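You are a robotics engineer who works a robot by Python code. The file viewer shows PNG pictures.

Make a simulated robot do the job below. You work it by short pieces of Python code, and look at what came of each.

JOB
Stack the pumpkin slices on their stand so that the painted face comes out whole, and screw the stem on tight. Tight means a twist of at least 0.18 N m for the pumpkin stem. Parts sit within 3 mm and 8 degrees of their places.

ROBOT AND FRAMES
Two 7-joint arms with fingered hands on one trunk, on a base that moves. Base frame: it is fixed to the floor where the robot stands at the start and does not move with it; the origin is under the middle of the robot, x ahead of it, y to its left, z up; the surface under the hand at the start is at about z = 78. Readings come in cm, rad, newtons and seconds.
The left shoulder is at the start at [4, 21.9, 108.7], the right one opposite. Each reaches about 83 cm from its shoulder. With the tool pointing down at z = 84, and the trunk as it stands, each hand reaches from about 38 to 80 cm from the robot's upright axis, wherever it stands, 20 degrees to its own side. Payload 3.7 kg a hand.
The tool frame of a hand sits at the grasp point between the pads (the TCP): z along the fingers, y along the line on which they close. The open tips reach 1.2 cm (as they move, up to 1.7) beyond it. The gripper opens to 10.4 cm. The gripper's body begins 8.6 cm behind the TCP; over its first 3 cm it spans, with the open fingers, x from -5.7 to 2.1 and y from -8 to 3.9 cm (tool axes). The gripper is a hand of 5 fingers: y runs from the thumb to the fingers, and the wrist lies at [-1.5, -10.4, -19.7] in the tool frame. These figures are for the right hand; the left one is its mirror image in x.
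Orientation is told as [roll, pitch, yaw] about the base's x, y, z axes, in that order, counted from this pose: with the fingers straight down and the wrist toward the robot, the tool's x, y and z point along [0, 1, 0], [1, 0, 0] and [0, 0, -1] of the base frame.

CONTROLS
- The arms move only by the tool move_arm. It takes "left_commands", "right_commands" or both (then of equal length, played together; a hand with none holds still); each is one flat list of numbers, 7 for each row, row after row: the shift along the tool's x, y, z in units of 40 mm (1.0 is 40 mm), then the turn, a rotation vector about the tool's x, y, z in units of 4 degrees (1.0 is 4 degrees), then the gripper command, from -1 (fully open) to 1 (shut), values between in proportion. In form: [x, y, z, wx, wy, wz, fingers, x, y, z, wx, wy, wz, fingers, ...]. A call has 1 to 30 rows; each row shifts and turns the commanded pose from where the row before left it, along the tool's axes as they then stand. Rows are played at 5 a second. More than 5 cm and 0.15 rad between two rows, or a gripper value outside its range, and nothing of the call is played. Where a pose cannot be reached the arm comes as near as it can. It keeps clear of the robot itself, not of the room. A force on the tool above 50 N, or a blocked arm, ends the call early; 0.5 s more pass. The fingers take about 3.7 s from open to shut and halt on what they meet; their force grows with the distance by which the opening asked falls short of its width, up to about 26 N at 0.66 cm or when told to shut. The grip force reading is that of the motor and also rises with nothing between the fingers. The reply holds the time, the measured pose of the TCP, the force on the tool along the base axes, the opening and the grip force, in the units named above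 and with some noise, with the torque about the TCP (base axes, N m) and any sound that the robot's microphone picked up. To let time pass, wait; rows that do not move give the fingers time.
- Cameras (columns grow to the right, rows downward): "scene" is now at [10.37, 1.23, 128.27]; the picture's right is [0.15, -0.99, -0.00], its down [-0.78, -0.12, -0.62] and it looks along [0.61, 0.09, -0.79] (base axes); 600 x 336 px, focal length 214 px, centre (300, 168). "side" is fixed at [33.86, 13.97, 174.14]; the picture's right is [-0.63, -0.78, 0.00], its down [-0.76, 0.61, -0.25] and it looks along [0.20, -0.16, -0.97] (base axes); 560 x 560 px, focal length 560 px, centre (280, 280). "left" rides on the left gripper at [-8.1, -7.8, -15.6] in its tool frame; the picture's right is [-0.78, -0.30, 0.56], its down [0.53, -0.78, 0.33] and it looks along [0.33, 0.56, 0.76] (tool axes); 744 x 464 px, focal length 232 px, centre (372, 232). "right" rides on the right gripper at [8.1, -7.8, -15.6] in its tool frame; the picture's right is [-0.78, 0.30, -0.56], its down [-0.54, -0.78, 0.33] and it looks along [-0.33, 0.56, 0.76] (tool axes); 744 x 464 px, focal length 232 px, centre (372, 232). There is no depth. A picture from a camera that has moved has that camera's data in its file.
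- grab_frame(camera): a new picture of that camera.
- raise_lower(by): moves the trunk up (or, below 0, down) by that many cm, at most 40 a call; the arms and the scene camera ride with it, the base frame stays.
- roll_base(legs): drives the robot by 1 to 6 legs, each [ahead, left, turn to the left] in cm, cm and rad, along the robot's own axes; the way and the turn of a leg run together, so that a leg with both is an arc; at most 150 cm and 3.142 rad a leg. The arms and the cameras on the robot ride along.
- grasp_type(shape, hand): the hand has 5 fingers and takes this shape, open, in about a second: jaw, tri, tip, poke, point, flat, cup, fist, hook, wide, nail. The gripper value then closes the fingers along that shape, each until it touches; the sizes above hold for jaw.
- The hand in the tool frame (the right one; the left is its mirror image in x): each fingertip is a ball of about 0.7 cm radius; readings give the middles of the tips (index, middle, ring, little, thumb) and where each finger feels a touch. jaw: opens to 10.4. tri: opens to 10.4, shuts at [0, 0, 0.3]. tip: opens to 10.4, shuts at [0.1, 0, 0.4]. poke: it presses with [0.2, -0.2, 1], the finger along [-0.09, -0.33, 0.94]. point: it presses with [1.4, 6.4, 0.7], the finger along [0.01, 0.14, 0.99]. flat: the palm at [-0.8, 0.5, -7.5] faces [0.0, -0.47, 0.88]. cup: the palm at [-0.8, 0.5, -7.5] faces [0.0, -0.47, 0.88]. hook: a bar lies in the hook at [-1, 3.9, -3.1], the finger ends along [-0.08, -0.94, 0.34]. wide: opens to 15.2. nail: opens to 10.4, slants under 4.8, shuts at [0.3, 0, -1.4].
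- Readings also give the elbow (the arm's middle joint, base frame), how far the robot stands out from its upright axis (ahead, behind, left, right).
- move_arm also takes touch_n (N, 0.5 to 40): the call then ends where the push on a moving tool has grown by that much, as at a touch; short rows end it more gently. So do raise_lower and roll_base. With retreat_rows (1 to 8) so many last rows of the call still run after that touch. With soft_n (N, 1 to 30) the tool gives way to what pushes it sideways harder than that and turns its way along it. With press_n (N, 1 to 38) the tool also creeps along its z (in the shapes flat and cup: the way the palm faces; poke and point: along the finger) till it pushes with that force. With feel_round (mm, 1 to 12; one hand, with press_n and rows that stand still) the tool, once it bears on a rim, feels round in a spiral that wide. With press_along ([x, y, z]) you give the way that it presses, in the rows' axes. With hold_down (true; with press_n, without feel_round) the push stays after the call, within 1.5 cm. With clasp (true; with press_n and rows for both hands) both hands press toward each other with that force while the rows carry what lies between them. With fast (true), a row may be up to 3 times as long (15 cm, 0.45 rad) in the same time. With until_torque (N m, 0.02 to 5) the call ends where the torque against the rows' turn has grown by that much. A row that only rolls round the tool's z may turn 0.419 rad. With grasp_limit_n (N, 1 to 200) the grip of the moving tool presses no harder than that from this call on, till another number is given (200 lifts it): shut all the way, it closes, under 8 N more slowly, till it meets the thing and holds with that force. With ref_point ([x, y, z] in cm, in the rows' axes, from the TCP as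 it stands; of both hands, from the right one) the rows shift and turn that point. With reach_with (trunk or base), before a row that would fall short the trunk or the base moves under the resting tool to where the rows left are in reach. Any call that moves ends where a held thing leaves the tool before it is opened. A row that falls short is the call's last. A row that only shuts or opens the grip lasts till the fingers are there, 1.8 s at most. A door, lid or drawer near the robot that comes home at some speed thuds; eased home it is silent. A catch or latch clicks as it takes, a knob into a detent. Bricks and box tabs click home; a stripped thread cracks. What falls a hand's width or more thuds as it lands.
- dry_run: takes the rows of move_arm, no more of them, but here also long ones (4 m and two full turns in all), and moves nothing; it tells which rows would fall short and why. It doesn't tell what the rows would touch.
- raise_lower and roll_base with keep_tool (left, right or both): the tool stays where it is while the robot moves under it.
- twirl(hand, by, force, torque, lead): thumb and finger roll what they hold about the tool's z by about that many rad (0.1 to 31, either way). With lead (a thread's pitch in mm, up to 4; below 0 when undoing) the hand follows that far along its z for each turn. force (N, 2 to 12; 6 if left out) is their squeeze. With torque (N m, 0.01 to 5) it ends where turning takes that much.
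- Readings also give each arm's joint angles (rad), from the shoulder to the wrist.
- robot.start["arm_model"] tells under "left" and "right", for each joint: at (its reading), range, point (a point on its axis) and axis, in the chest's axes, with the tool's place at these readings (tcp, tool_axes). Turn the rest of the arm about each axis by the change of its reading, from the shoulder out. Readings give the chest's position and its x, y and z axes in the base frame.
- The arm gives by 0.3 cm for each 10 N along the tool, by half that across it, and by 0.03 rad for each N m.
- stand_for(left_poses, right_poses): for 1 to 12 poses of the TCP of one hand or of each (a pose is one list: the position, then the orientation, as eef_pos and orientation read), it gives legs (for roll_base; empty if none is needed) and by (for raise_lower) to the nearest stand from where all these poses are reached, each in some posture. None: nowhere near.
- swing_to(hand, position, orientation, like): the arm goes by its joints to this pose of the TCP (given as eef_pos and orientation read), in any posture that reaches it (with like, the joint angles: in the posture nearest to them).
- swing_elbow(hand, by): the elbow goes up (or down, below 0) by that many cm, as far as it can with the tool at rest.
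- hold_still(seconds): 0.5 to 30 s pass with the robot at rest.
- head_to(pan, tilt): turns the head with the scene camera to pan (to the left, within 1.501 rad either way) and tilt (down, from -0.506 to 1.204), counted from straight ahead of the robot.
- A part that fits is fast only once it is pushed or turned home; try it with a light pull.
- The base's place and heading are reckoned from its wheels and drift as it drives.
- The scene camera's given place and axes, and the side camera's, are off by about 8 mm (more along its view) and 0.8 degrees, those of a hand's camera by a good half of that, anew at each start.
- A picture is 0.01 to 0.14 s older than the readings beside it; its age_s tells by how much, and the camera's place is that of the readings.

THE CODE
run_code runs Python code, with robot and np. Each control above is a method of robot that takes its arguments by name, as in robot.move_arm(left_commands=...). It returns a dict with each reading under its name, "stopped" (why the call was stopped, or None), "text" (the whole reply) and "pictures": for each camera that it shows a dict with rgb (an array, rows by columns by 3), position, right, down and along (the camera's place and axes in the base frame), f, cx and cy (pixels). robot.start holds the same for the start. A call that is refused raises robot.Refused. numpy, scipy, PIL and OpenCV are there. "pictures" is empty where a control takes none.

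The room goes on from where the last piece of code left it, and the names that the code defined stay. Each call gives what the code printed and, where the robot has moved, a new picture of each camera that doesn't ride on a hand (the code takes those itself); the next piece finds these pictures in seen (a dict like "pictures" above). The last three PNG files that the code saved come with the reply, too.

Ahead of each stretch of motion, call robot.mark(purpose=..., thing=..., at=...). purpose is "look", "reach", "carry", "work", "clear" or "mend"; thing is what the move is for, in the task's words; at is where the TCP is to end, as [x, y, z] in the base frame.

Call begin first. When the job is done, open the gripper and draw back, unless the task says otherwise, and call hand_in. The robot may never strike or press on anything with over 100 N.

Request:
begin()

```text
The code runs in /workdir/runs/start0.
t: 0.0
left_eef_pos: [52.45, 25.66, 104.04]
left_orientation: [0.0, 0.002, 0.001]
left_contact_force: [-0.5, -0.1, 0.1]
left_torque: [0.03, 0.01, 0.0]
left_finger_gap: 10.36
left_grasp_force: 0.1
left_shape: jaw
left_fingertips: [[-0.61, 5.84, 0.24], [1.13, 5.87, 0.41], [2.82, 5.96, 0.04], [4.28, 5.67, -1.88], [0.03, -5.9, 0.16]]
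left_joint angles: [1.33, 0.789, -0.695, 1.799, 1.026, -1.827, 0.67]
left_elbow: [26.73, 43.62, 104.76]
right_eef_pos: [51.03, -21.7, 107.32]
right_orientation: [0.0, 0.001, 0.0]
right_contact_force: [-0.1, -0.6, -0.4]
right_torque: [0.02, 0.02, -0.02]
right_finger_gap: 10.37
right_grasp_force: 0.0
right_shape: jaw
right_fingertips: [[0.68, 5.82, 0.35], [-1.07, 5.88, 0.37], [-2.82, 5.91, -0.03], [-4.32, 5.73, -1.92], [0.05, -5.84, 0.13]]
right_joint angles: [1.511, 0.749, -0.838, 1.81, -2.023, 1.862, -2.337]
right_elbow: [28.19, -42.34, 108.46]
trunk travel left (down, up): [-32.4, 14.7]
robot x, y, heading: [-0.1, 0.0, 0.001]
stands out: [60.1, 38.7, 51.5, 50.3]
chest position: [0.24, -0.02, 108.65]
chest axes: [[1.0, 0.0, -0.0021], [0.0, 1.0, -0.0001], [0.0021, 0.0001, 1.0]]
head pan, tilt: [0.148, 0.902]
at 0 s; pictures: scene, side
```

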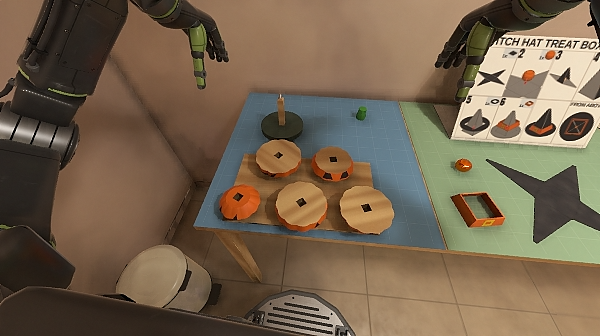

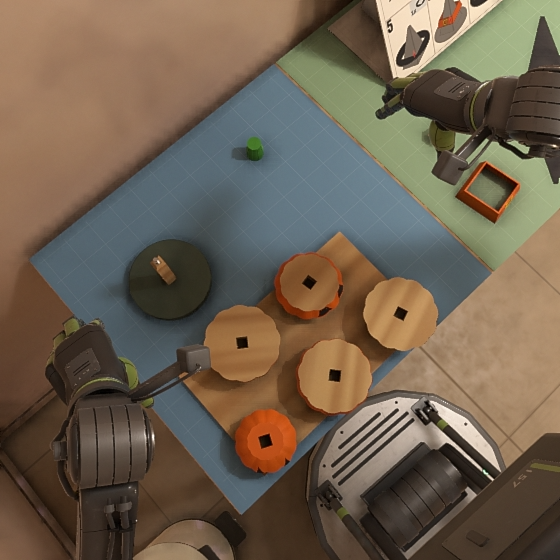

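```python
import numpy as np, cv2, os
from PIL import Image
print(robot.start.keys())
print(robot.start['text'])
for k,v in robot.start['pictures'].items():
    print(k,{a:b for a,b in v.items() if a!='rgb'})
print(robot.start['arm_model'])
def save(rgb,name,scale=1,box=None):
    im=Image.fromarray(np.asarray(rgb).astype(np.uint8))
    if box: im=im.crop(box)
    if scale!=1: im=im.resize((int(im.width*scale),int(im.height*scale)),Image.LANCZOS)
    im.save(name)
P0=robot.start['pictures']
save(P0['scene']['rgb'],'scene0.png',5,(190,80,430,250))
rl=robot.grab_frame(camera='left'); rr=robot.grab_frame(camera='right')
print(rl['text'])
L0=rl['pictures']['left']; R0=rr['pictures']['right']
save(L0['rgb'],'l0.png',2); save(R0['rgb'],'r0.png',2)
```

```text
dict_keys(['stopped', 'text', 't', 'left_eef_pos', 'left_orientation', 'left_contact_force', 'left_torque', 'left_finger_gap', 'left_grasp_force', 'left_shape', 'left_fingertips', 'left_joint angles', 'left_elbow', 'right_eef_pos', 'right_orientation', 'right_contact_force', 'right_torque', 'right_finger_gap', 'right_grasp_force', 'right_shape', 'right_fingertips', 'right_joint angles', 'right_elbow', 'trunk travel left (down, up)', 'robot x, y, heading', 'stands out', 'chest position', 'chest axes', 'head pan, tilt', 'pictures', 'arm_model'])
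t: 0.0
left_eef_pos: [52.45, 25.66, 104.04]
left_orientation: [0.0, 0.002, 0.001]
left_contact_force: [-0.5, -0.1, 0.1]
left_torque: [0.03, 0.01, 0.0]
left_finger_gap: 10.36
left_grasp_force: 0.1
left_shape: jaw
left_fingertips: [[-0.61, 5.84, 0.24], [1.13, 5.87, 0.41], [2.82, 5.96, 0.04], [4.28, 5.67, -1.88], [0.03, -5.9, 0.16]]
left_joint angles: [1.33, 0.789, -0.695, 1.799, 1.026, -1.827, 0.67]
left_elbow: [26.73, 43.62, 104.76]
right_eef_pos: [51.03, -21.7, 107.32]
right_orientation: [0.0, 0.001, 0.0]
right_contact_force: [-0.1, -0.6, -0.4]
right_torque: [0.02, 0.02, -0.02]
right_finger_gap: 10.37
right_grasp_force: 0.0
right_shape: jaw
right_fingertips: [[0.68, 5.82, 0.35], [-1.07, 5.88, 0.37], [-2.82, 5.91, -0.03], [-4.32, 5.73, -1.92], [0.05, -5.84, 0.13]]
right_joint angles: [1.511, 0.749, -0.838, 1.81, -2.023, 1.862, -2.337]
right_elbow: [28.19, -42.34, 108.46]
trunk travel left (down, up): [-32.4, 14.7]
robot x, y, heading: [-0.1, 0.0, 0.001]
stands out: [60.1, 38.7, 51.5, 50.3]
chest position: [0.24, -0.02, 108.65]
chest axes: [[1.0, 0.0, -0.0021], [0.0, 1.0, -0.0001], [0.0021, 0.0001, 1.0]]
head pan, tilt: [0.148, 0.902]
scene {'position': array([ 10.37,   1.23, 128.27]), 'right': array([ 1.482e-01, -9.890e-01, -2.000e-04]), 'down': array([-0.7771, -0.1163, -0.6185]), 'along': array([ 0.6116,  0.0918, -0.7858]), 'f': 213.9, 'cx': 300.0, 'cy': 168.0, 'age_s': 0.099}
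right {'position': array([ 43.27, -13.62, 122.94]), 'right': array([ 0.2963, -0.7765,  0.5561]), 'down': array([-0.7768, -0.5347, -0.3328]), 'along': array([ 0.5557, -0.3334, -0.7616]), 'f': 232.0, 'cx': 372.0, 'cy': 232.0, 'age_s': 0.096}
left {'position': array([ 44.79,  17.61, 119.6 ]), 'right': array([-0.2962, -0.7765, -0.5562]), 'down': array([-0.7772,  0.5344, -0.3323]), 'along': array([ 0.5553,  0.3338, -0.7617]), 'f': 232.0, 'cx': 372.0, 'cy': 232.0, 'age_s': 0.125}
side {'position': array([ 33.86,  13.97, 174.14]), 'right': array([-0.6254, -0.7803,  0.    ]), 'down': array([-0.7554,  0.6054, -0.2507]), 'along': array([ 0.1956, -0.1568, -0.9681]), 'f': 559.9, 'cx': 280.0, 'cy': 280.0, 'age_s': 0.101}
{'left': {'at': [1.33029, 0.78976, -0.69377, 1.80031, 1.02608, -1.82771, 0.66933], 'range': [[-1.15192, 2.96706], [-0.40143, 2.56563], [-2.56563, 2.56563], [0.03491, 2.51327], [-2.86234, 2.86234], [-2.00713, 2.00713], [-3.00197, 3.00197]], 'point': [[3.77, 15.05, 0.07], [3.77, 21.9, 0.07], [10.28, 28.66, -1.51], [26.72, 43.52, -3.92], [32.56, 39.08, 2.24], [41.54, 27.13, 15.4], [44.86, 27.13, 11.01]], 'axis': [[0.0, -1.0, -0.0001], [0.2361, -0.0001, 0.9717], [-0.6841, -0.7102, 0.1661], [0.3796, -0.5411, -0.7504], [-0.4509, 0.6, -0.6608], [-0.4943, -0.7843, -0.3749], [-0.6042, -0.0001, 0.7968]], 'slides': [False, False, False, False, False, False, False], 'tcp': [52.04, 25.64, -4.3], 'tool_axes': [[-0.0002, 1.0, 0.0], [1.0, 0.0002, 0.003], [0.003, 0.0, -1.0]]}, 'right': {'at': [1.51111, 0.74927, -0.83846, 1.80973, -2.02353, 1.86209, -2.33717], 'range': [[-1.15192, 2.96706], [-0.40143, 2.56563], [-2.56563, 2.56563], [0.03491, 2.51327], [-2.86234, 2.86234], [-2.00713, 2.00713], [-3.00197, 3.00197]], 'point': [[3.77, -15.08, 0.06], [3.77, -21.93, 0.06], [10.73, -28.41, -0.34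], [28.05, -42.45, 0.0], [33.06, -37.05, 6.13], [40.14, -23.3, 18.68], [43.46, -23.3, 14.29]], 'axis': [[0.0, -1.0, -0.0001], [-0.0576, 0.0001, -0.9983], [0.731, -0.6811, -0.0422], [-0.4118, -0.4897, 0.7685], [0.3556, 0.6901, 0.6303], [-0.5744, 0.6934, -0.4351], [0.6041, 0.0003, -0.7969]], 'slides': [False, False, False, False, False, False, False], 'tcp': [50.64, -21.8, -1.02], 'tool_axes': [[-0.0003, 1.0, 0.0002], [1.0, 0.0003, 0.0029], [0.0029, 0.0002, -1.0]]}}
taken
at 0 s; pictures: scene0.png, l0.png, r0.png
```

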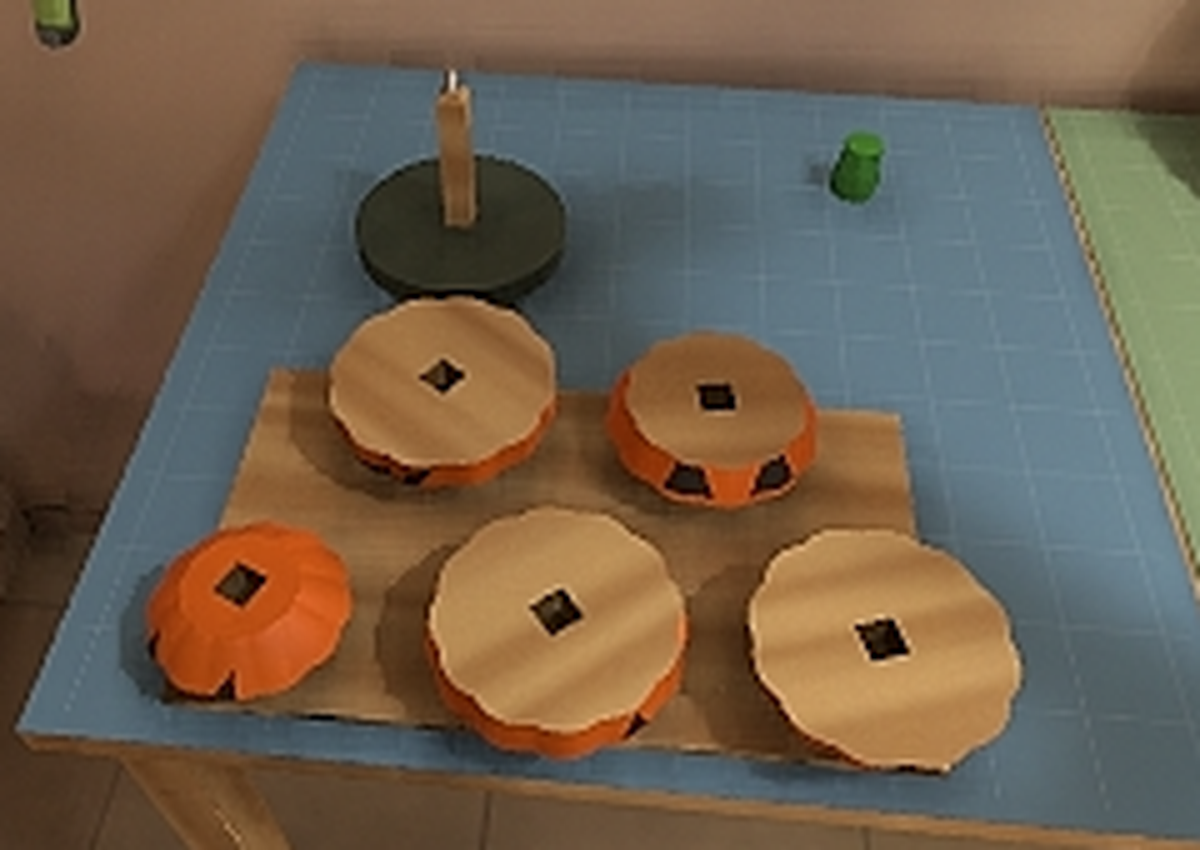

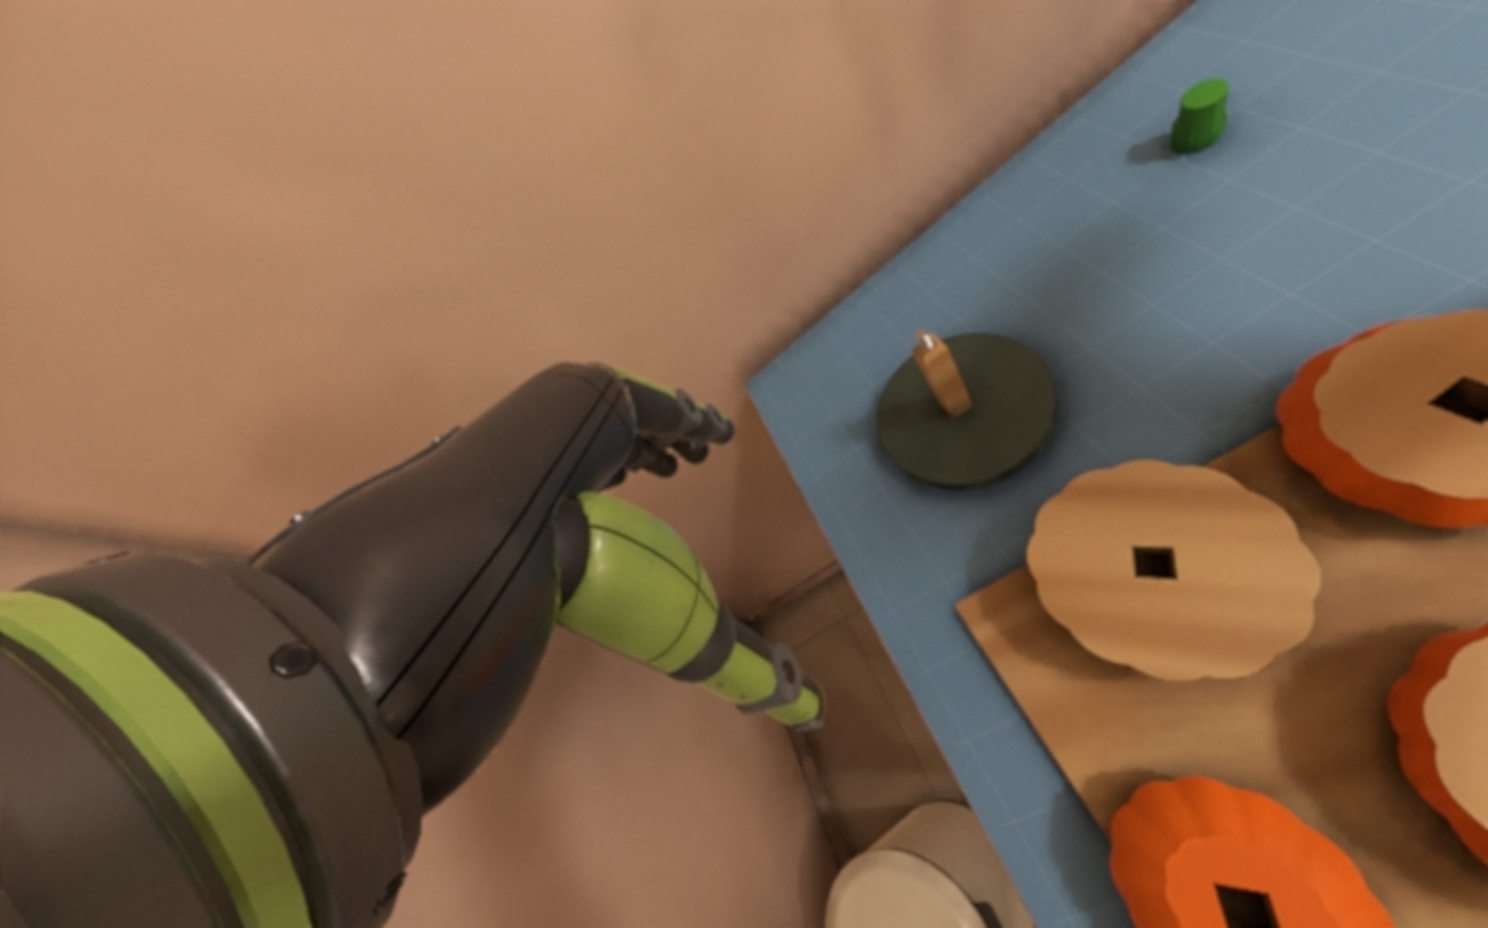

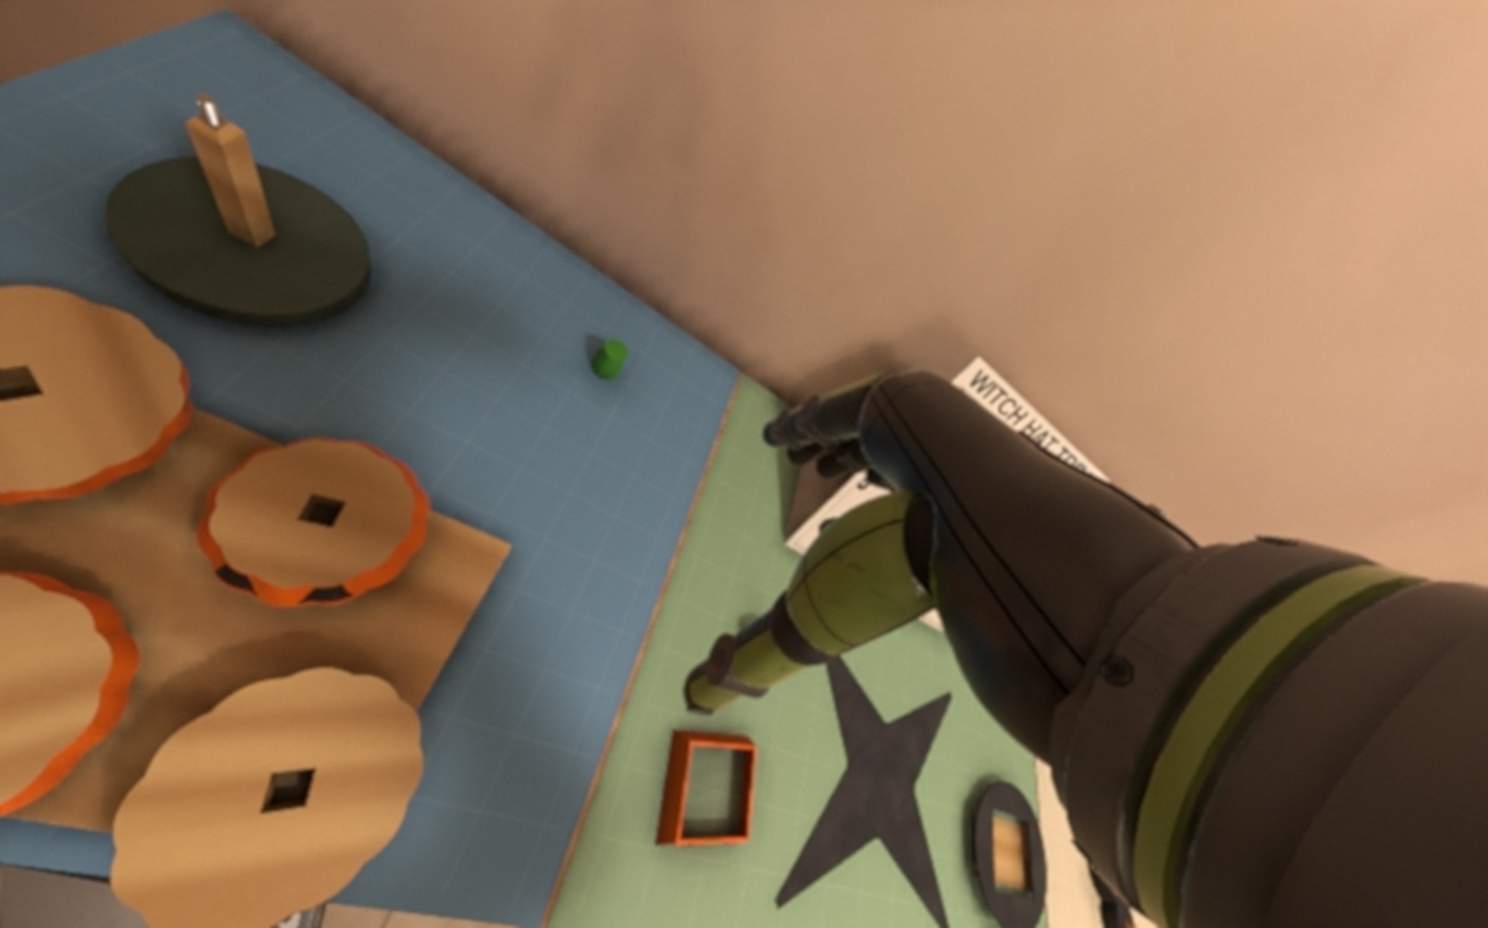

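```python
def avg(cam,n=6):
    acc=None
    ps=[]
    for i in range(n):
        p=robot.grab_frame(camera=cam)['pictures'][cam]
        ps.append(p)
    q=dict(ps[-1]); q['rgb']=np.mean([np.asarray(p['rgb'],float) for p in ps],0)
    for k in ['position','right','down','along']:
        q[k]=np.mean([np.asarray(p[k],float) for p in ps],0)
    return q
C0={c:avg(c,8) for c in ['scene','side','left','right']}
save(C0['side']['rgb'],'side0.png',4,(110,120,450,490))
save(C0['scene']['rgb'],'scene0.png',8,(210,130,400,245))
save(C0['scene']['rgb'],'scene0b.png',12,(250,85,380,150))
```

```text
at 0 s; pictures: side0.png, scene0.png, scene0b.png
```

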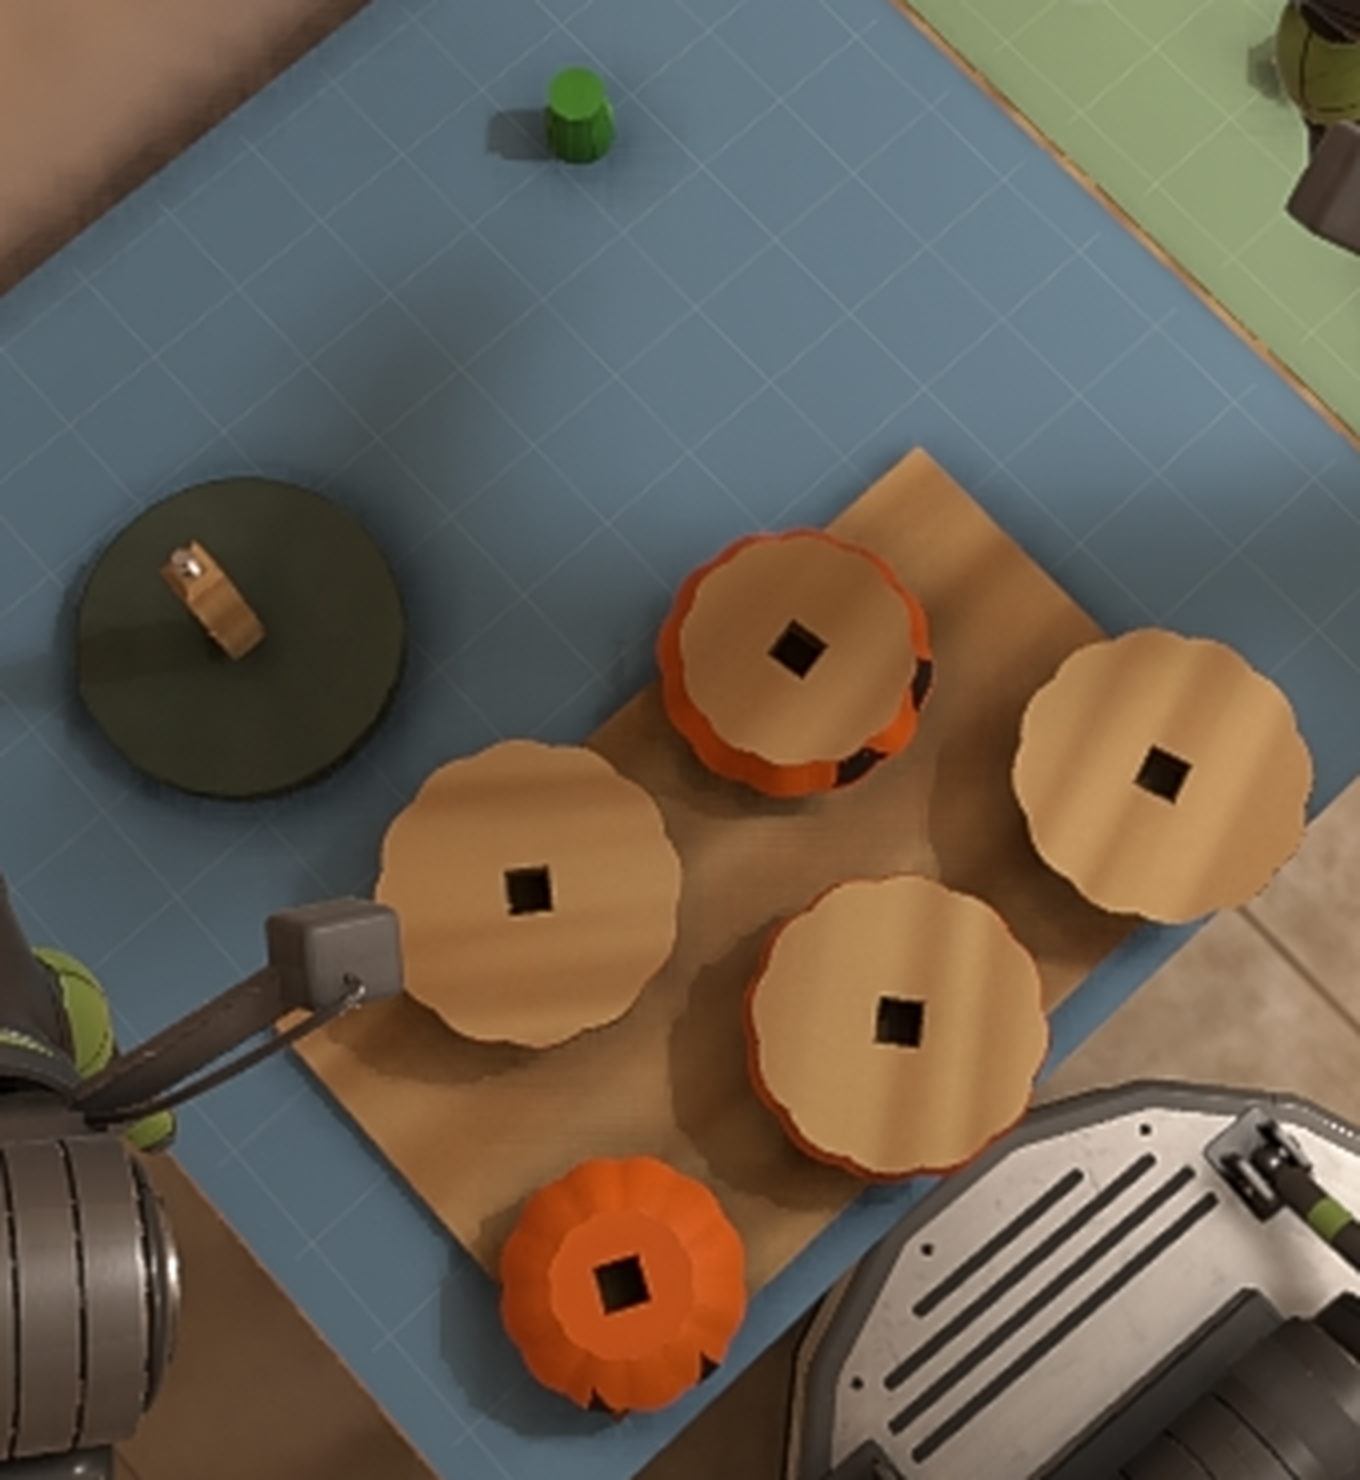

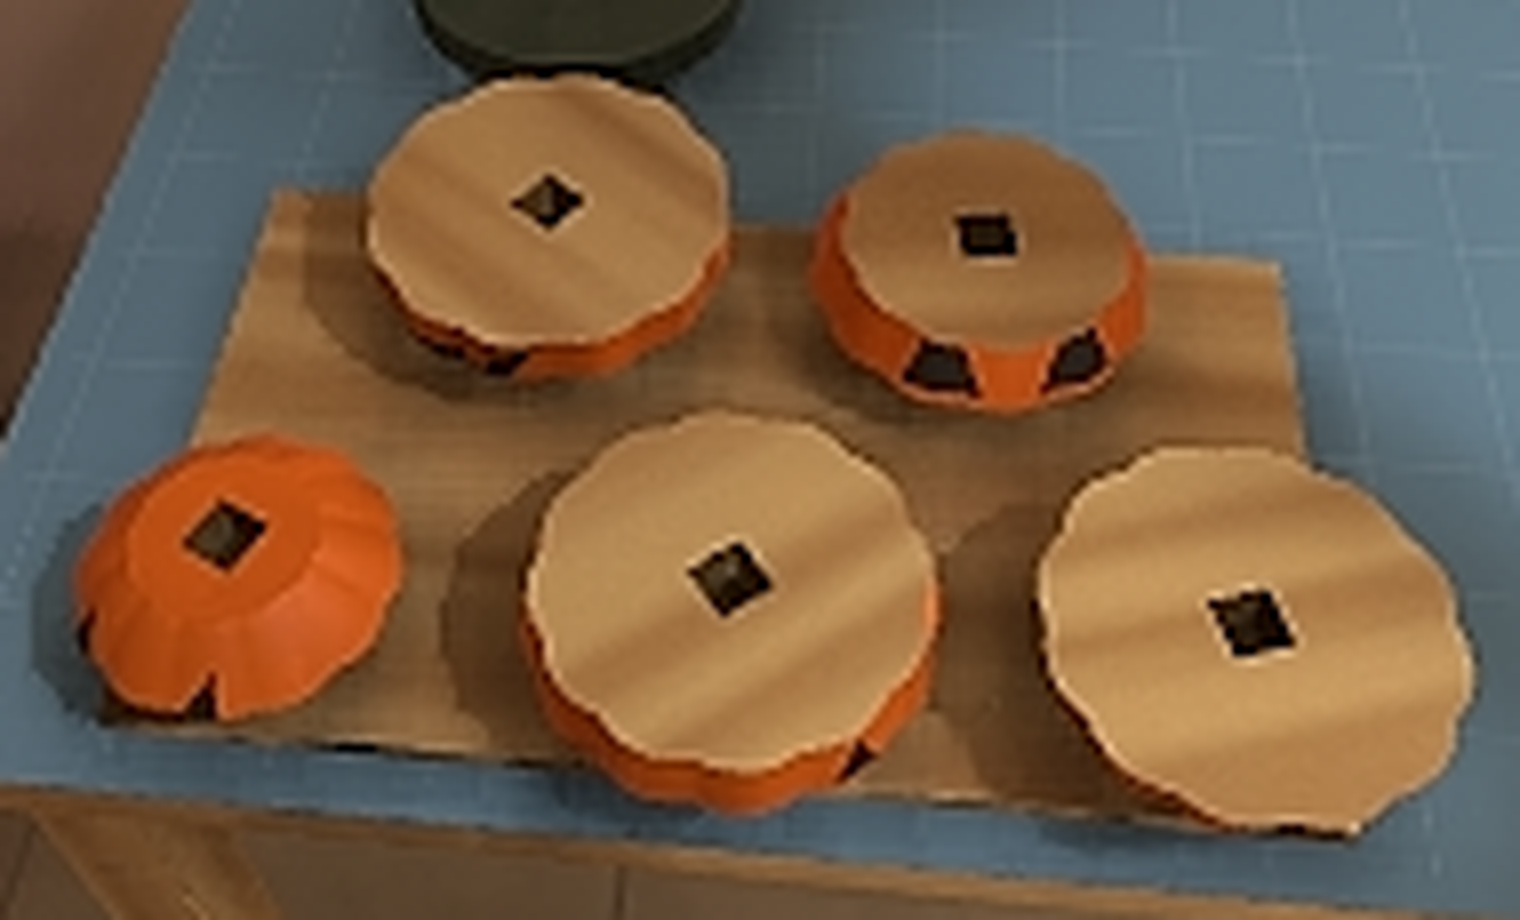

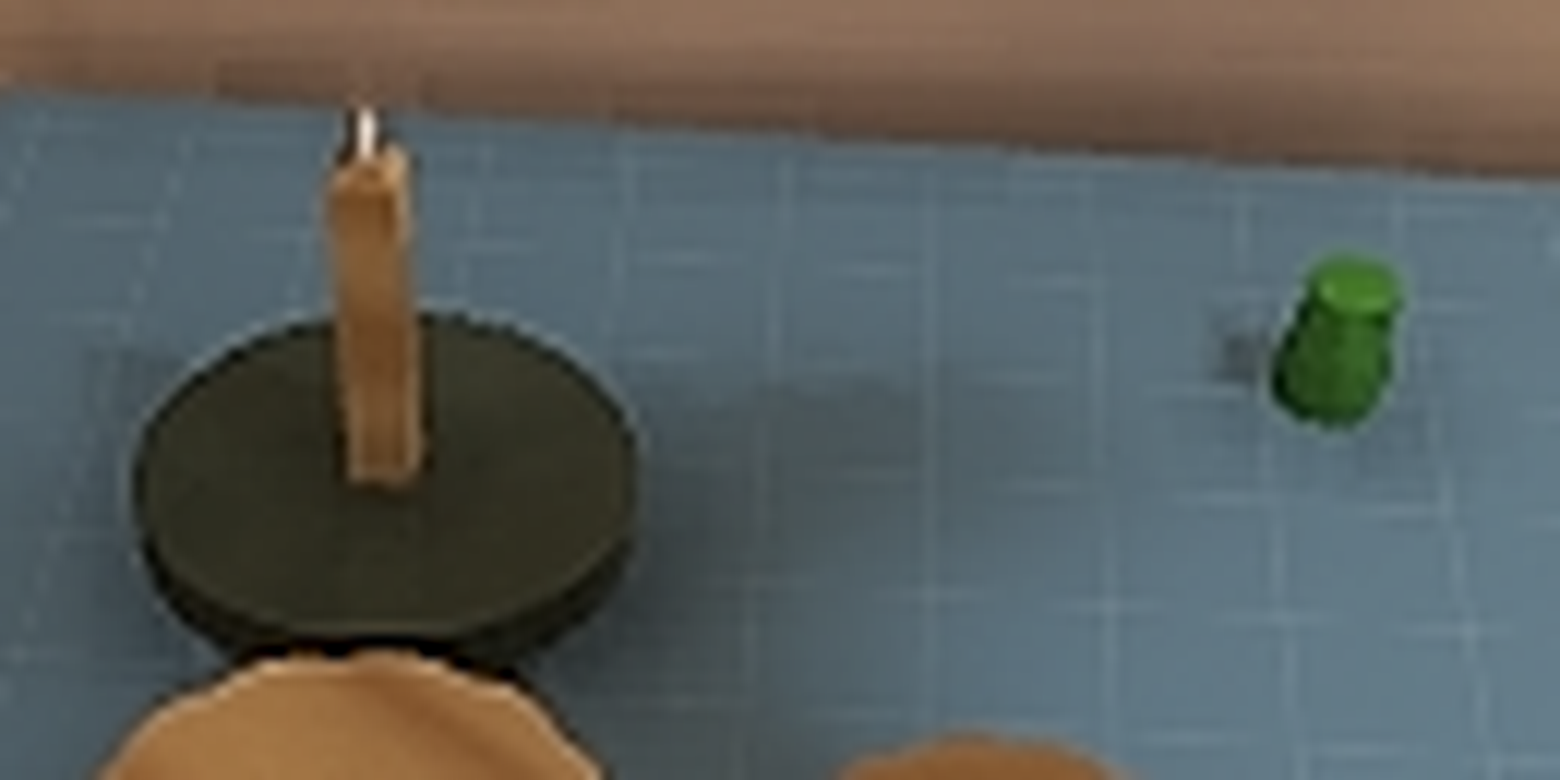

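```python
from scipy.spatial.transform import Rotation as Rot
from scipy.optimize import least_squares
def camR(c):
    M=np.array([c['right'],c['down'],c['along']],float).T
    u,s,vt=np.linalg.svd(M); return u@vt
def proj(c,X):
    X=np.atleast_2d(X); d=(X-c['position'])@camR(c)
    return np.c_[c['cx']+c['f']*d[:,0]/d[:,2], c['cy']+c['f']*d[:,1]/d[:,2]]
def ray(c,uv):
    d=camR(c)@np.array([(uv[0]-c['cx'])/c['f'],(uv[1]-c['cy'])/c['f'],1]); return d/np.linalg.norm(d)
def onz(c,uv,z):
    d=ray(c,uv); return c['position']+d*(z-c['position'][2])/d[2]
def tri(obs):
    A=np.zeros((3,3));b=np.zeros(3)
    for c,uv in obs:
        d=ray(c,uv);M=np.eye(3)-np.outer(d,d);A+=M;b+=M@c['position']
    X=np.linalg.solve(A,b)
    return X,[np.round(proj(c,X)[0]-uv,1) for c,uv in obs]
sd=lambda x,y:(110+x/4,120+y/4)
sc=lambda x,y:(210+x/8,130+y/8)
sb=lambda x,y:(250+x/12,85+y/12)
h=lambda x,y:(x/2,y/2)
F={
'A':{'side':sd(529,891),'scene':sc(548,202),'left':h(1154,563)},
'B':{'side':sd(798,649),'scene':sc(987,235),'right':h(322,511)},
'C':{'side':sd(622,1285),'scene':sc(225,535)},
'D':{'side':sd(900,1022),'scene':sc(732,578)},
'E':{'side':sd(1163,774),'scene':sc(1252,623),'right':h(288,790)},
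'tip':{'side':sd(181,558),'scene':sb(365,108),'left':h(925,335),'right':h(205,100)},
'stem':{'side':sd(577,94),'scene':sb(1355,284),'left':h(1204,94),'right':h(615,351)},
'bFR':{'side':sd(919,446),'scene':sc(1280,262),'right':h(512,546)},
'bFL':{'side':sd(272,1022),'scene':sc(276,187),'left':h(955,605)},
'tFL':{'side':(29.5,260),'scene':(190+300/5,80+62/5),'left':h(747,384),'right':h(228,9)},
}
for k,v in F.items():
    X,e=tri([(C0[c],np.array(uv)) for c,uv in v.items()]);print(k,np.round(X,2),e)
save(C0['left']['rgb'],'l0.png',5,(420,140,744,464))
save(C0['right']['rgb'],'r0.png',5,(0,30,330,320))
save(C0['right']['rgb'],'r0b.png',5,(0,250,330,464))
```

```text
A [47.58 11.6  85.49] [array([-4.6,  2.9]), array([ 3.9, -0.9]), array([2.4, 4.6])]
B [49.18 -3.47 83.8 ] [array([-5.3,  0.8]), array([4.8, 0.9]), array([-6.9, -0.1])]
C [32.91 17.8  86.88] [array([-1.5,  5.4]), array([ 3.6, -1.4])]
D [34.    3.52 86.15] [array([-3. ,  5.3]), array([ 4.1, -1. ])]
E [ 35.79 -11.84  83.33] [array([-5.9,  0.9]), array([5.4, 1.3]), array([-5.9,  1.7])]
tip [65.35 14.05 91.76] [array([-4.1,  0.4]), array([4.3, 1.1]), array([-0.8,  0.8]), array([-10.1,  -4.9])]
stem [ 75.26 -12.44  82.75] [array([-3.6,  1.1]), array([ 3.8, -0.3]), array([1. , 2.5]), array([-2.2, -2. ])]
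bFR [ 53.8  -14.69  79.01] [array([-4.6,  0.8]), array([4.4, 0.4]), array([-3.8,  0. ])]
bFL [50.53 22.81 81.23] [array([-3.6,  2.4]), array([ 3.7, -1. ]), array([0.5, 4.7])]
tFL [84.28 31.41 78.81] [array([-3.8, -0.4]), array([3.5, 0.8]), array([-0.4,  0.7]), array([-7.5, -3.7])]
at 0 s; pictures: l0.png, r0.png, r0b.png
```

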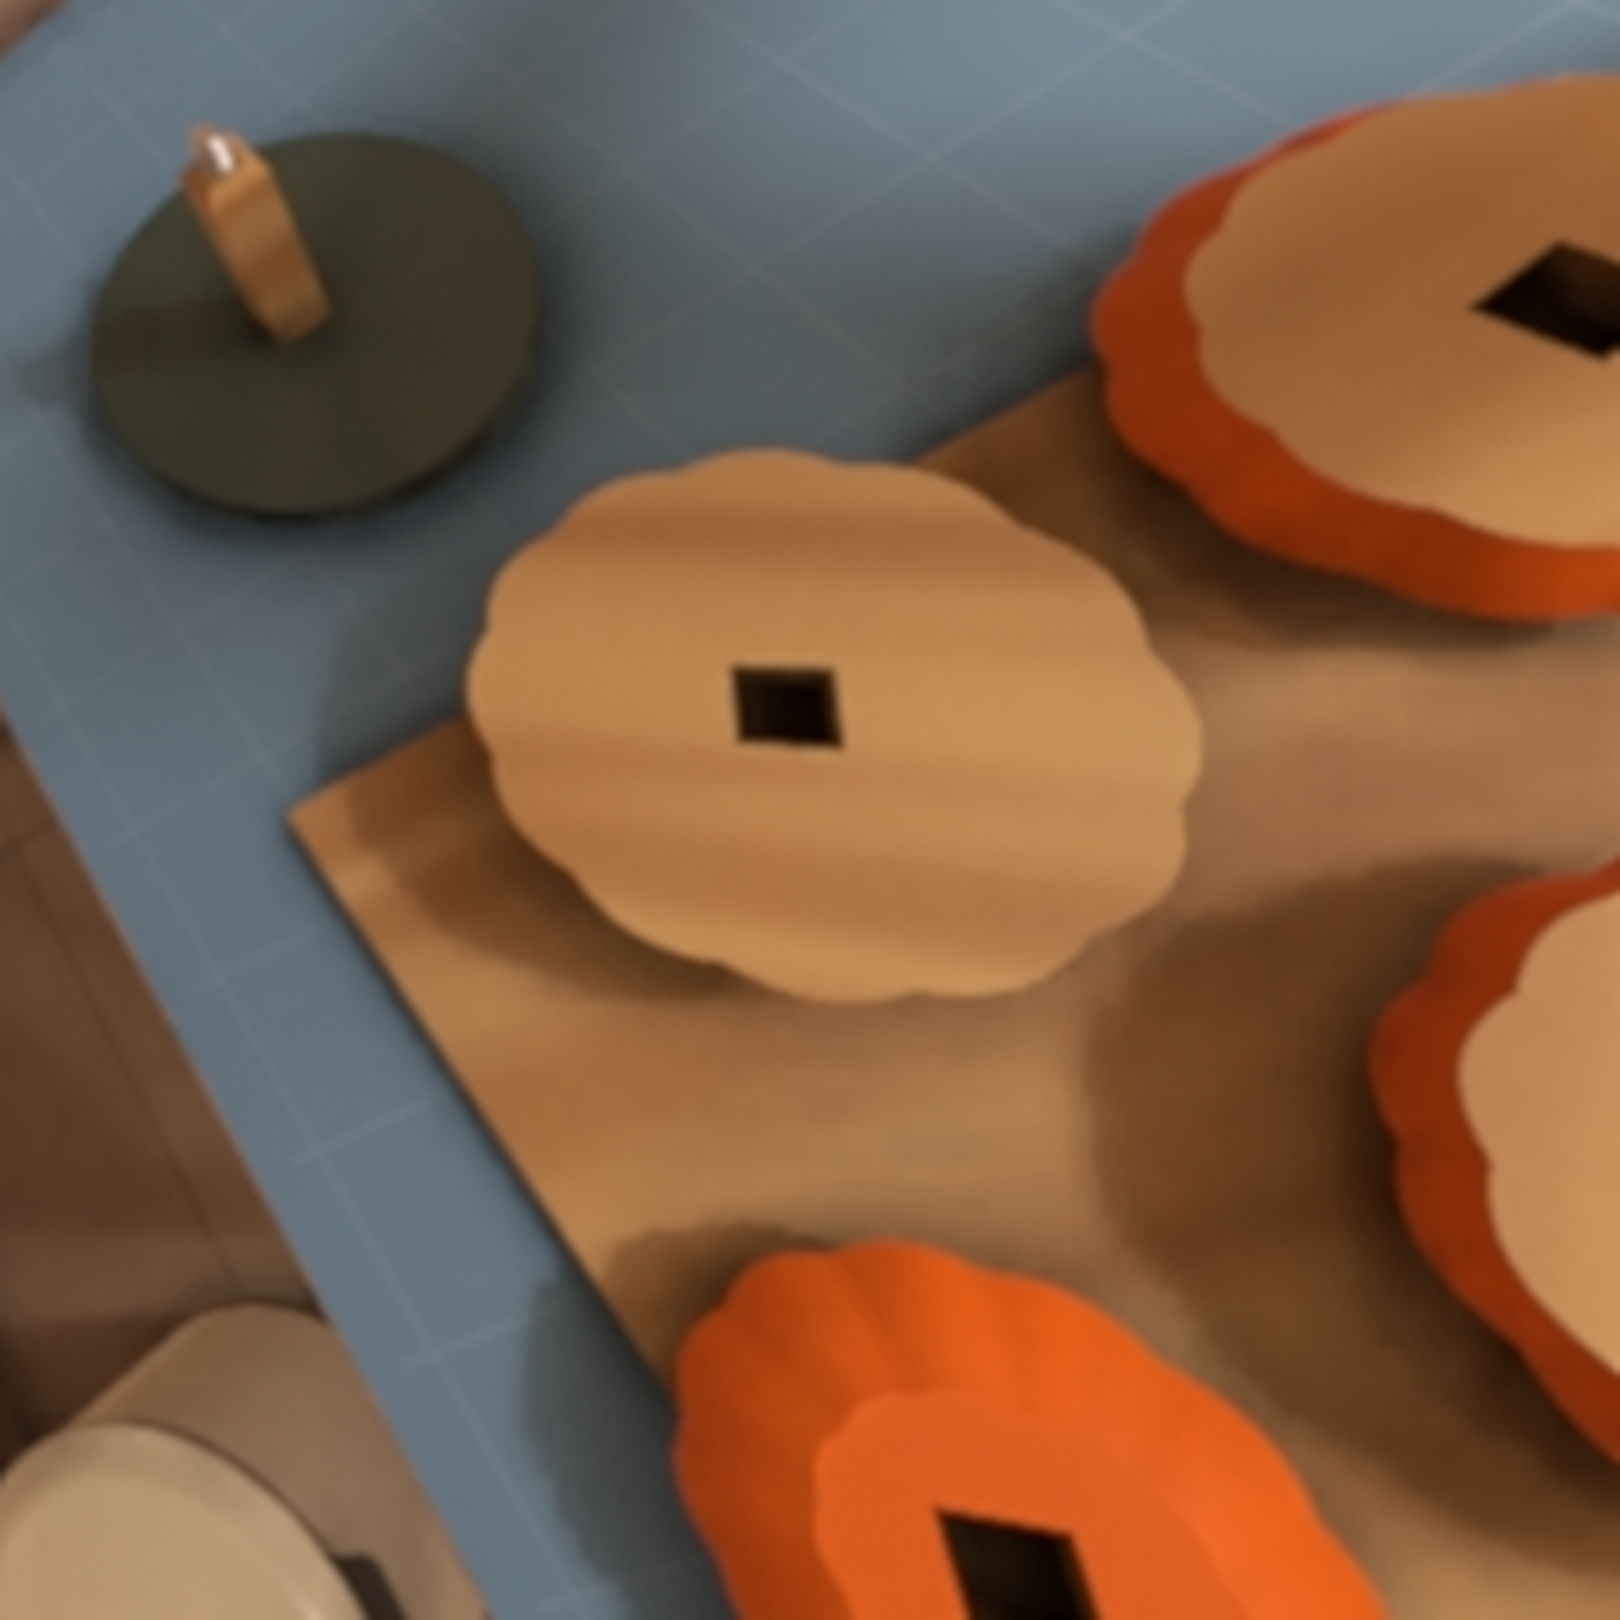

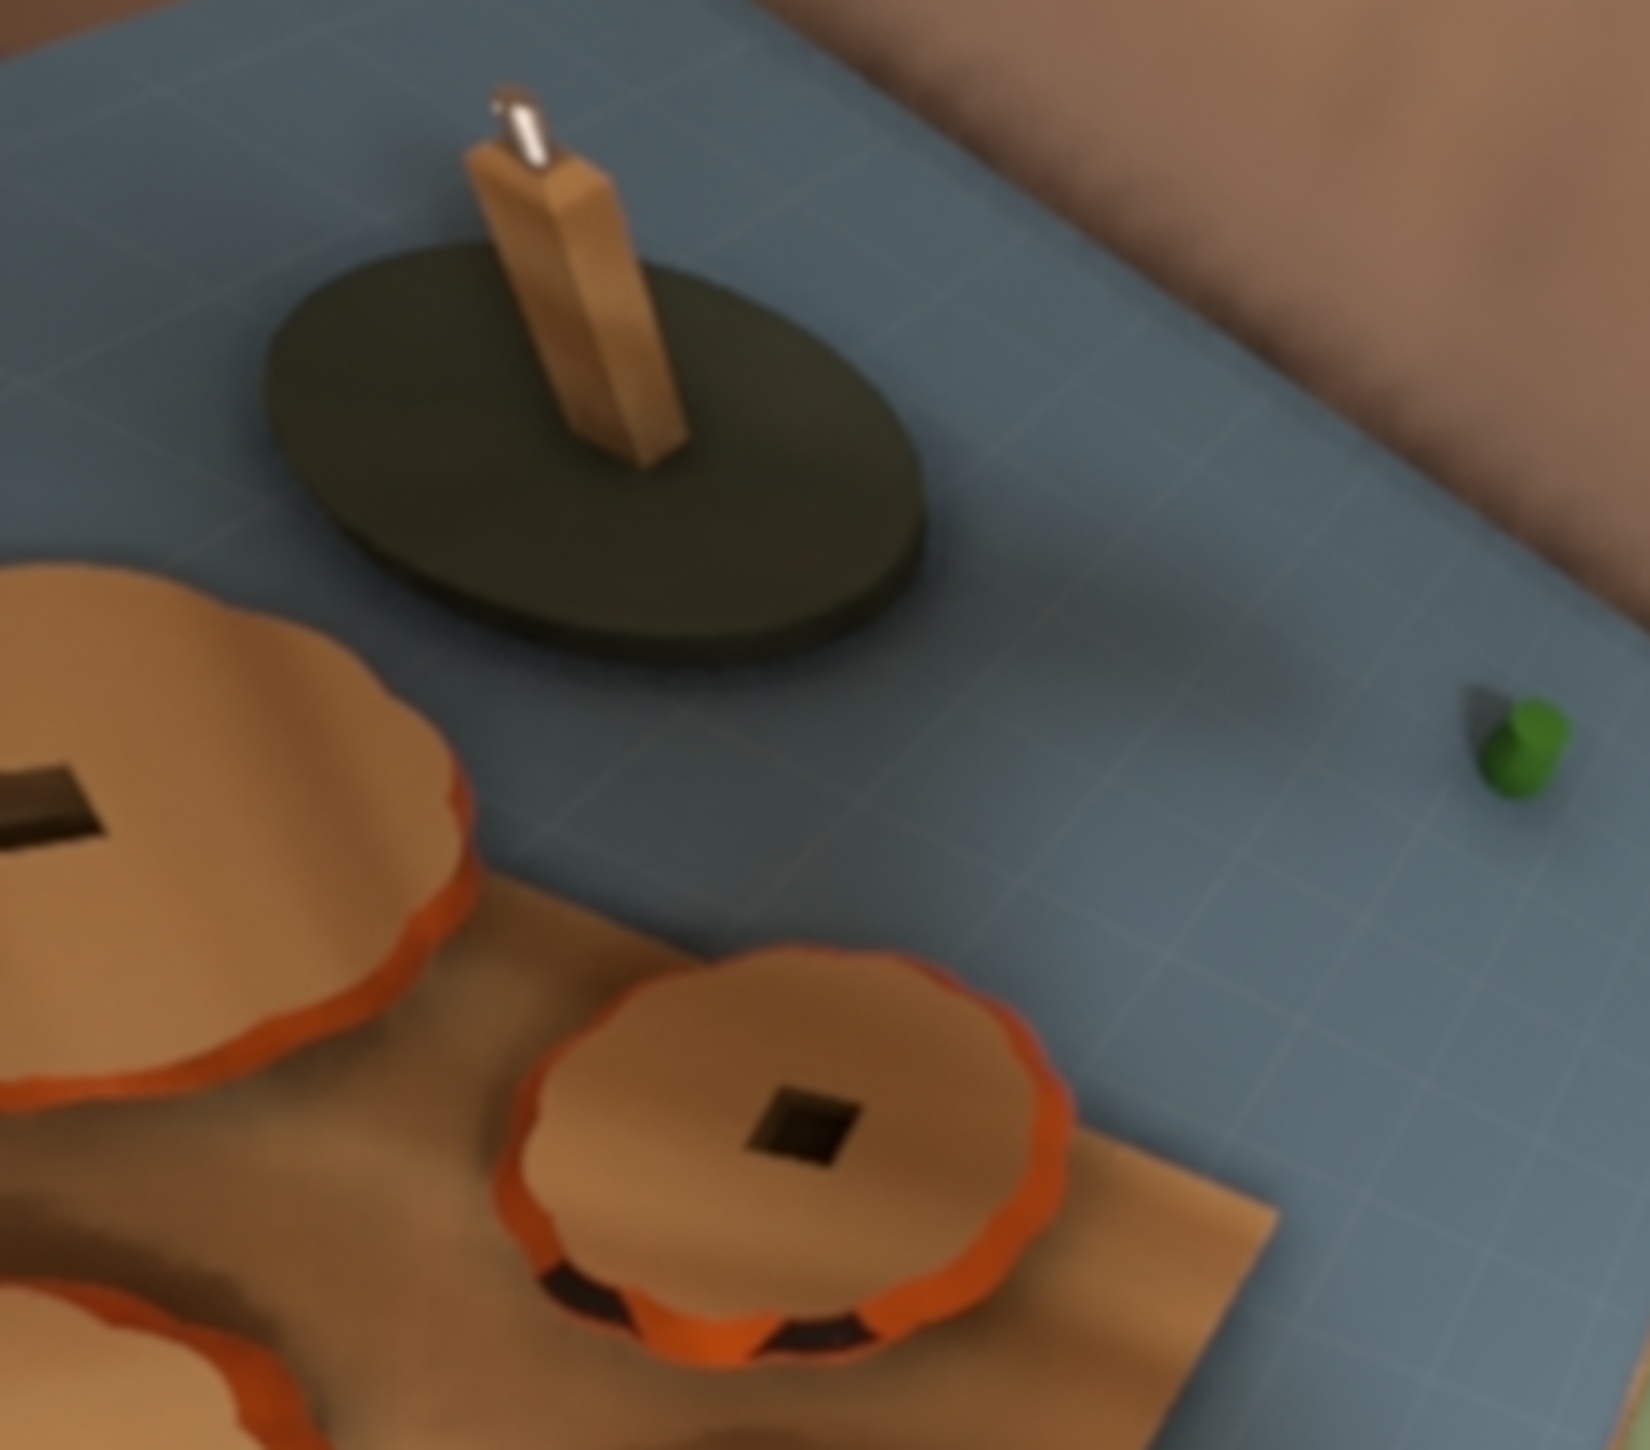

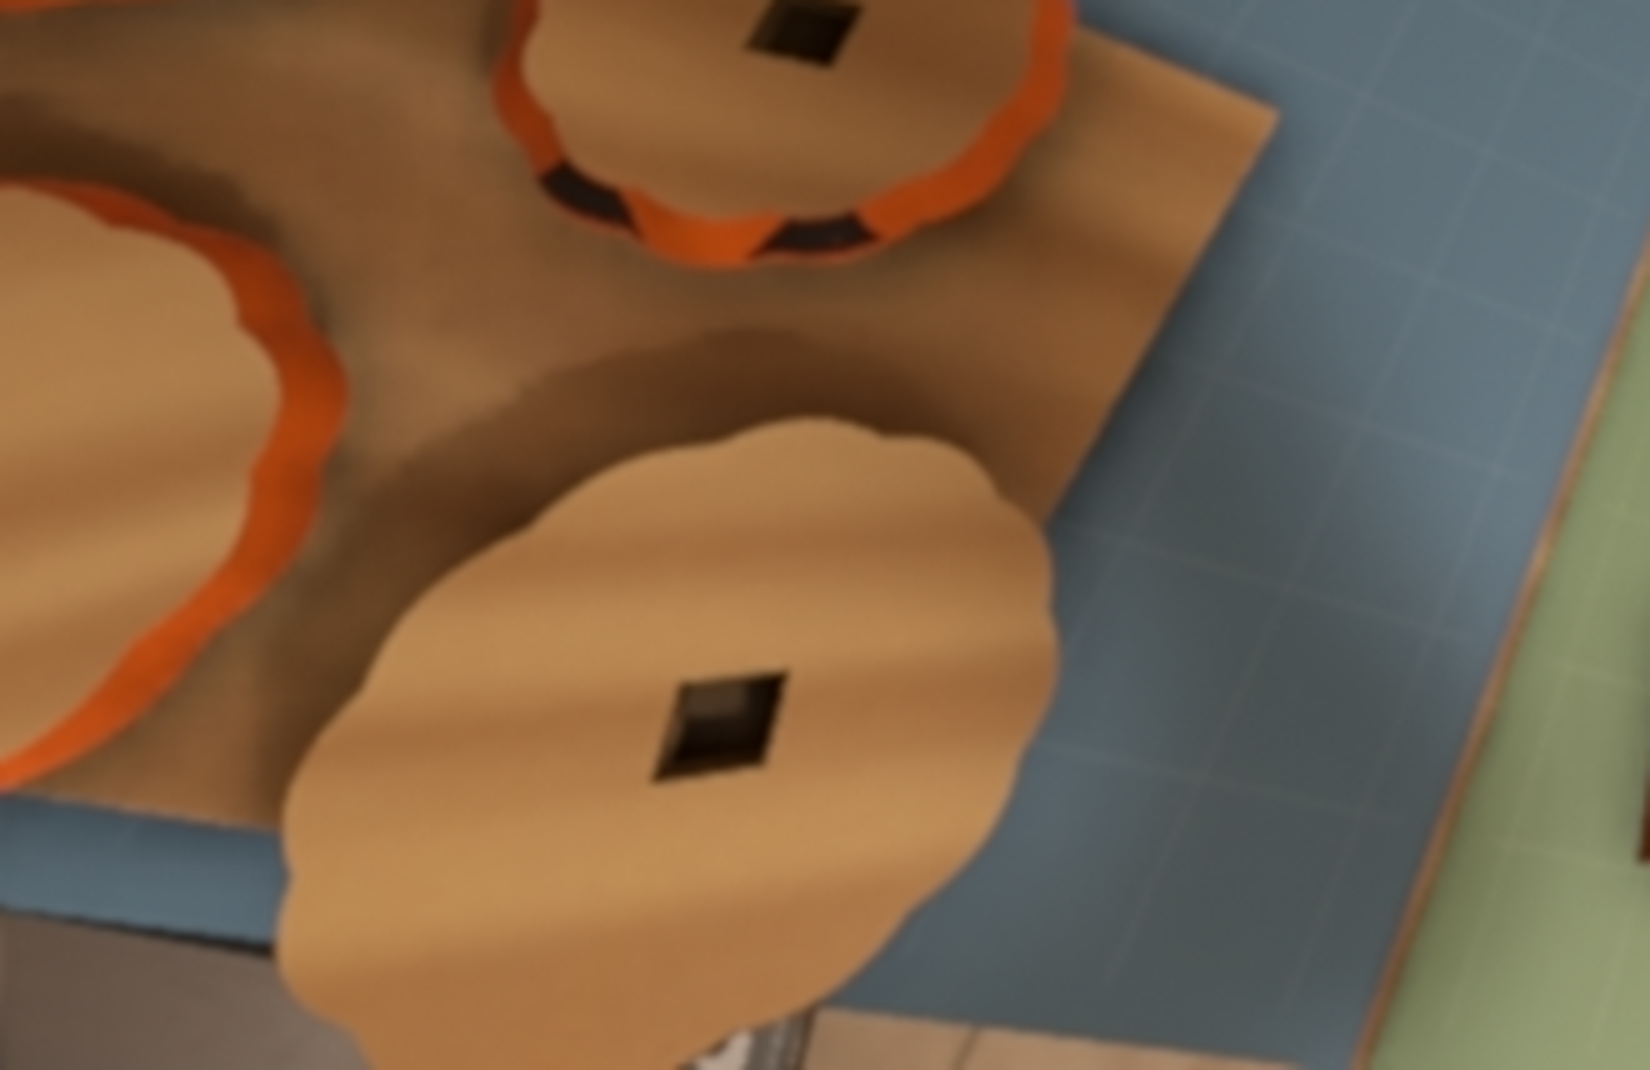

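```python
def crop(c,box,s,gain=1.0,gamma=1.0):
    rgb=np.clip(np.asarray(c['rgb'],float)*gain,0,255); rgb=255*(rgb/255)**gamma
    im=Image.fromarray(rgb.astype(np.uint8)).crop(box)
    return im.resize((int(im.width*s),int(im.height*s)),Image.BICUBIC)
from PIL import ImageDraw
def tiles(items,name,half=20,s=10,cols=4,gamma=0.8):
    W=2*half*s
    rows=(len(items)+cols-1)//cols
    out=Image.new('RGB',(W*cols,W*rows))
    for i,it in enumerate(items):
        c,uv=it[0],it[1]
        u0,v0=int(round(uv[0]))-half,int(round(uv[1]))-half
        im=crop(c,(u0,v0,u0+2*half,v0+2*half),s,gamma=gamma)
        d=ImageDraw.Draw(im)
        for p in (it[2] if len(it)>2 else [uv]):
            x,y=(p[0]-u0)*s,(p[1]-v0)*s
            d.line([x-4,y,x+4,y],fill='red');d.line([x,y-4,x,y+4],fill='red')
        d.text((2,2),f'{i}: {u0},{v0}',fill='yellow')
        out.paste(im,((i%cols)*W,(i//cols)*W))
    out.save(name)
R00=np.array([[0,1,0],[1,0,0],[0,0,-1.]]).T
def toolR(o): return Rot.from_euler('xyz',o).as_matrix()@R00
st=robot.start
def tips(r,hd): return np.array(r[hd+'_eef_pos'])+np.array(r[hd+'_fingertips'])@toolR(r[hd+'_orientation']).T
tl,tr=tips(st,'left'),tips(st,'right')
it=[]
for cam,T,idx in [('left',tl,0),('left',tl,4),('right',tr,0),('right',tr,4),('scene',tl,0),('scene',tl,4),('scene',tr,0),('scene',tr,4),('side',tl,0),('side',tl,4),('side',tr,0),('side',tr,4)]:
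    uv=proj(C0[cam],T); it.append((C0[cam],uv[idx],uv))
tiles(it,'tips.png')
print(rl.keys())
```

```text
dict_keys(['stopped', 'text', 'taken', 'pictures'])
at 0 s; pictures: tips.png
```

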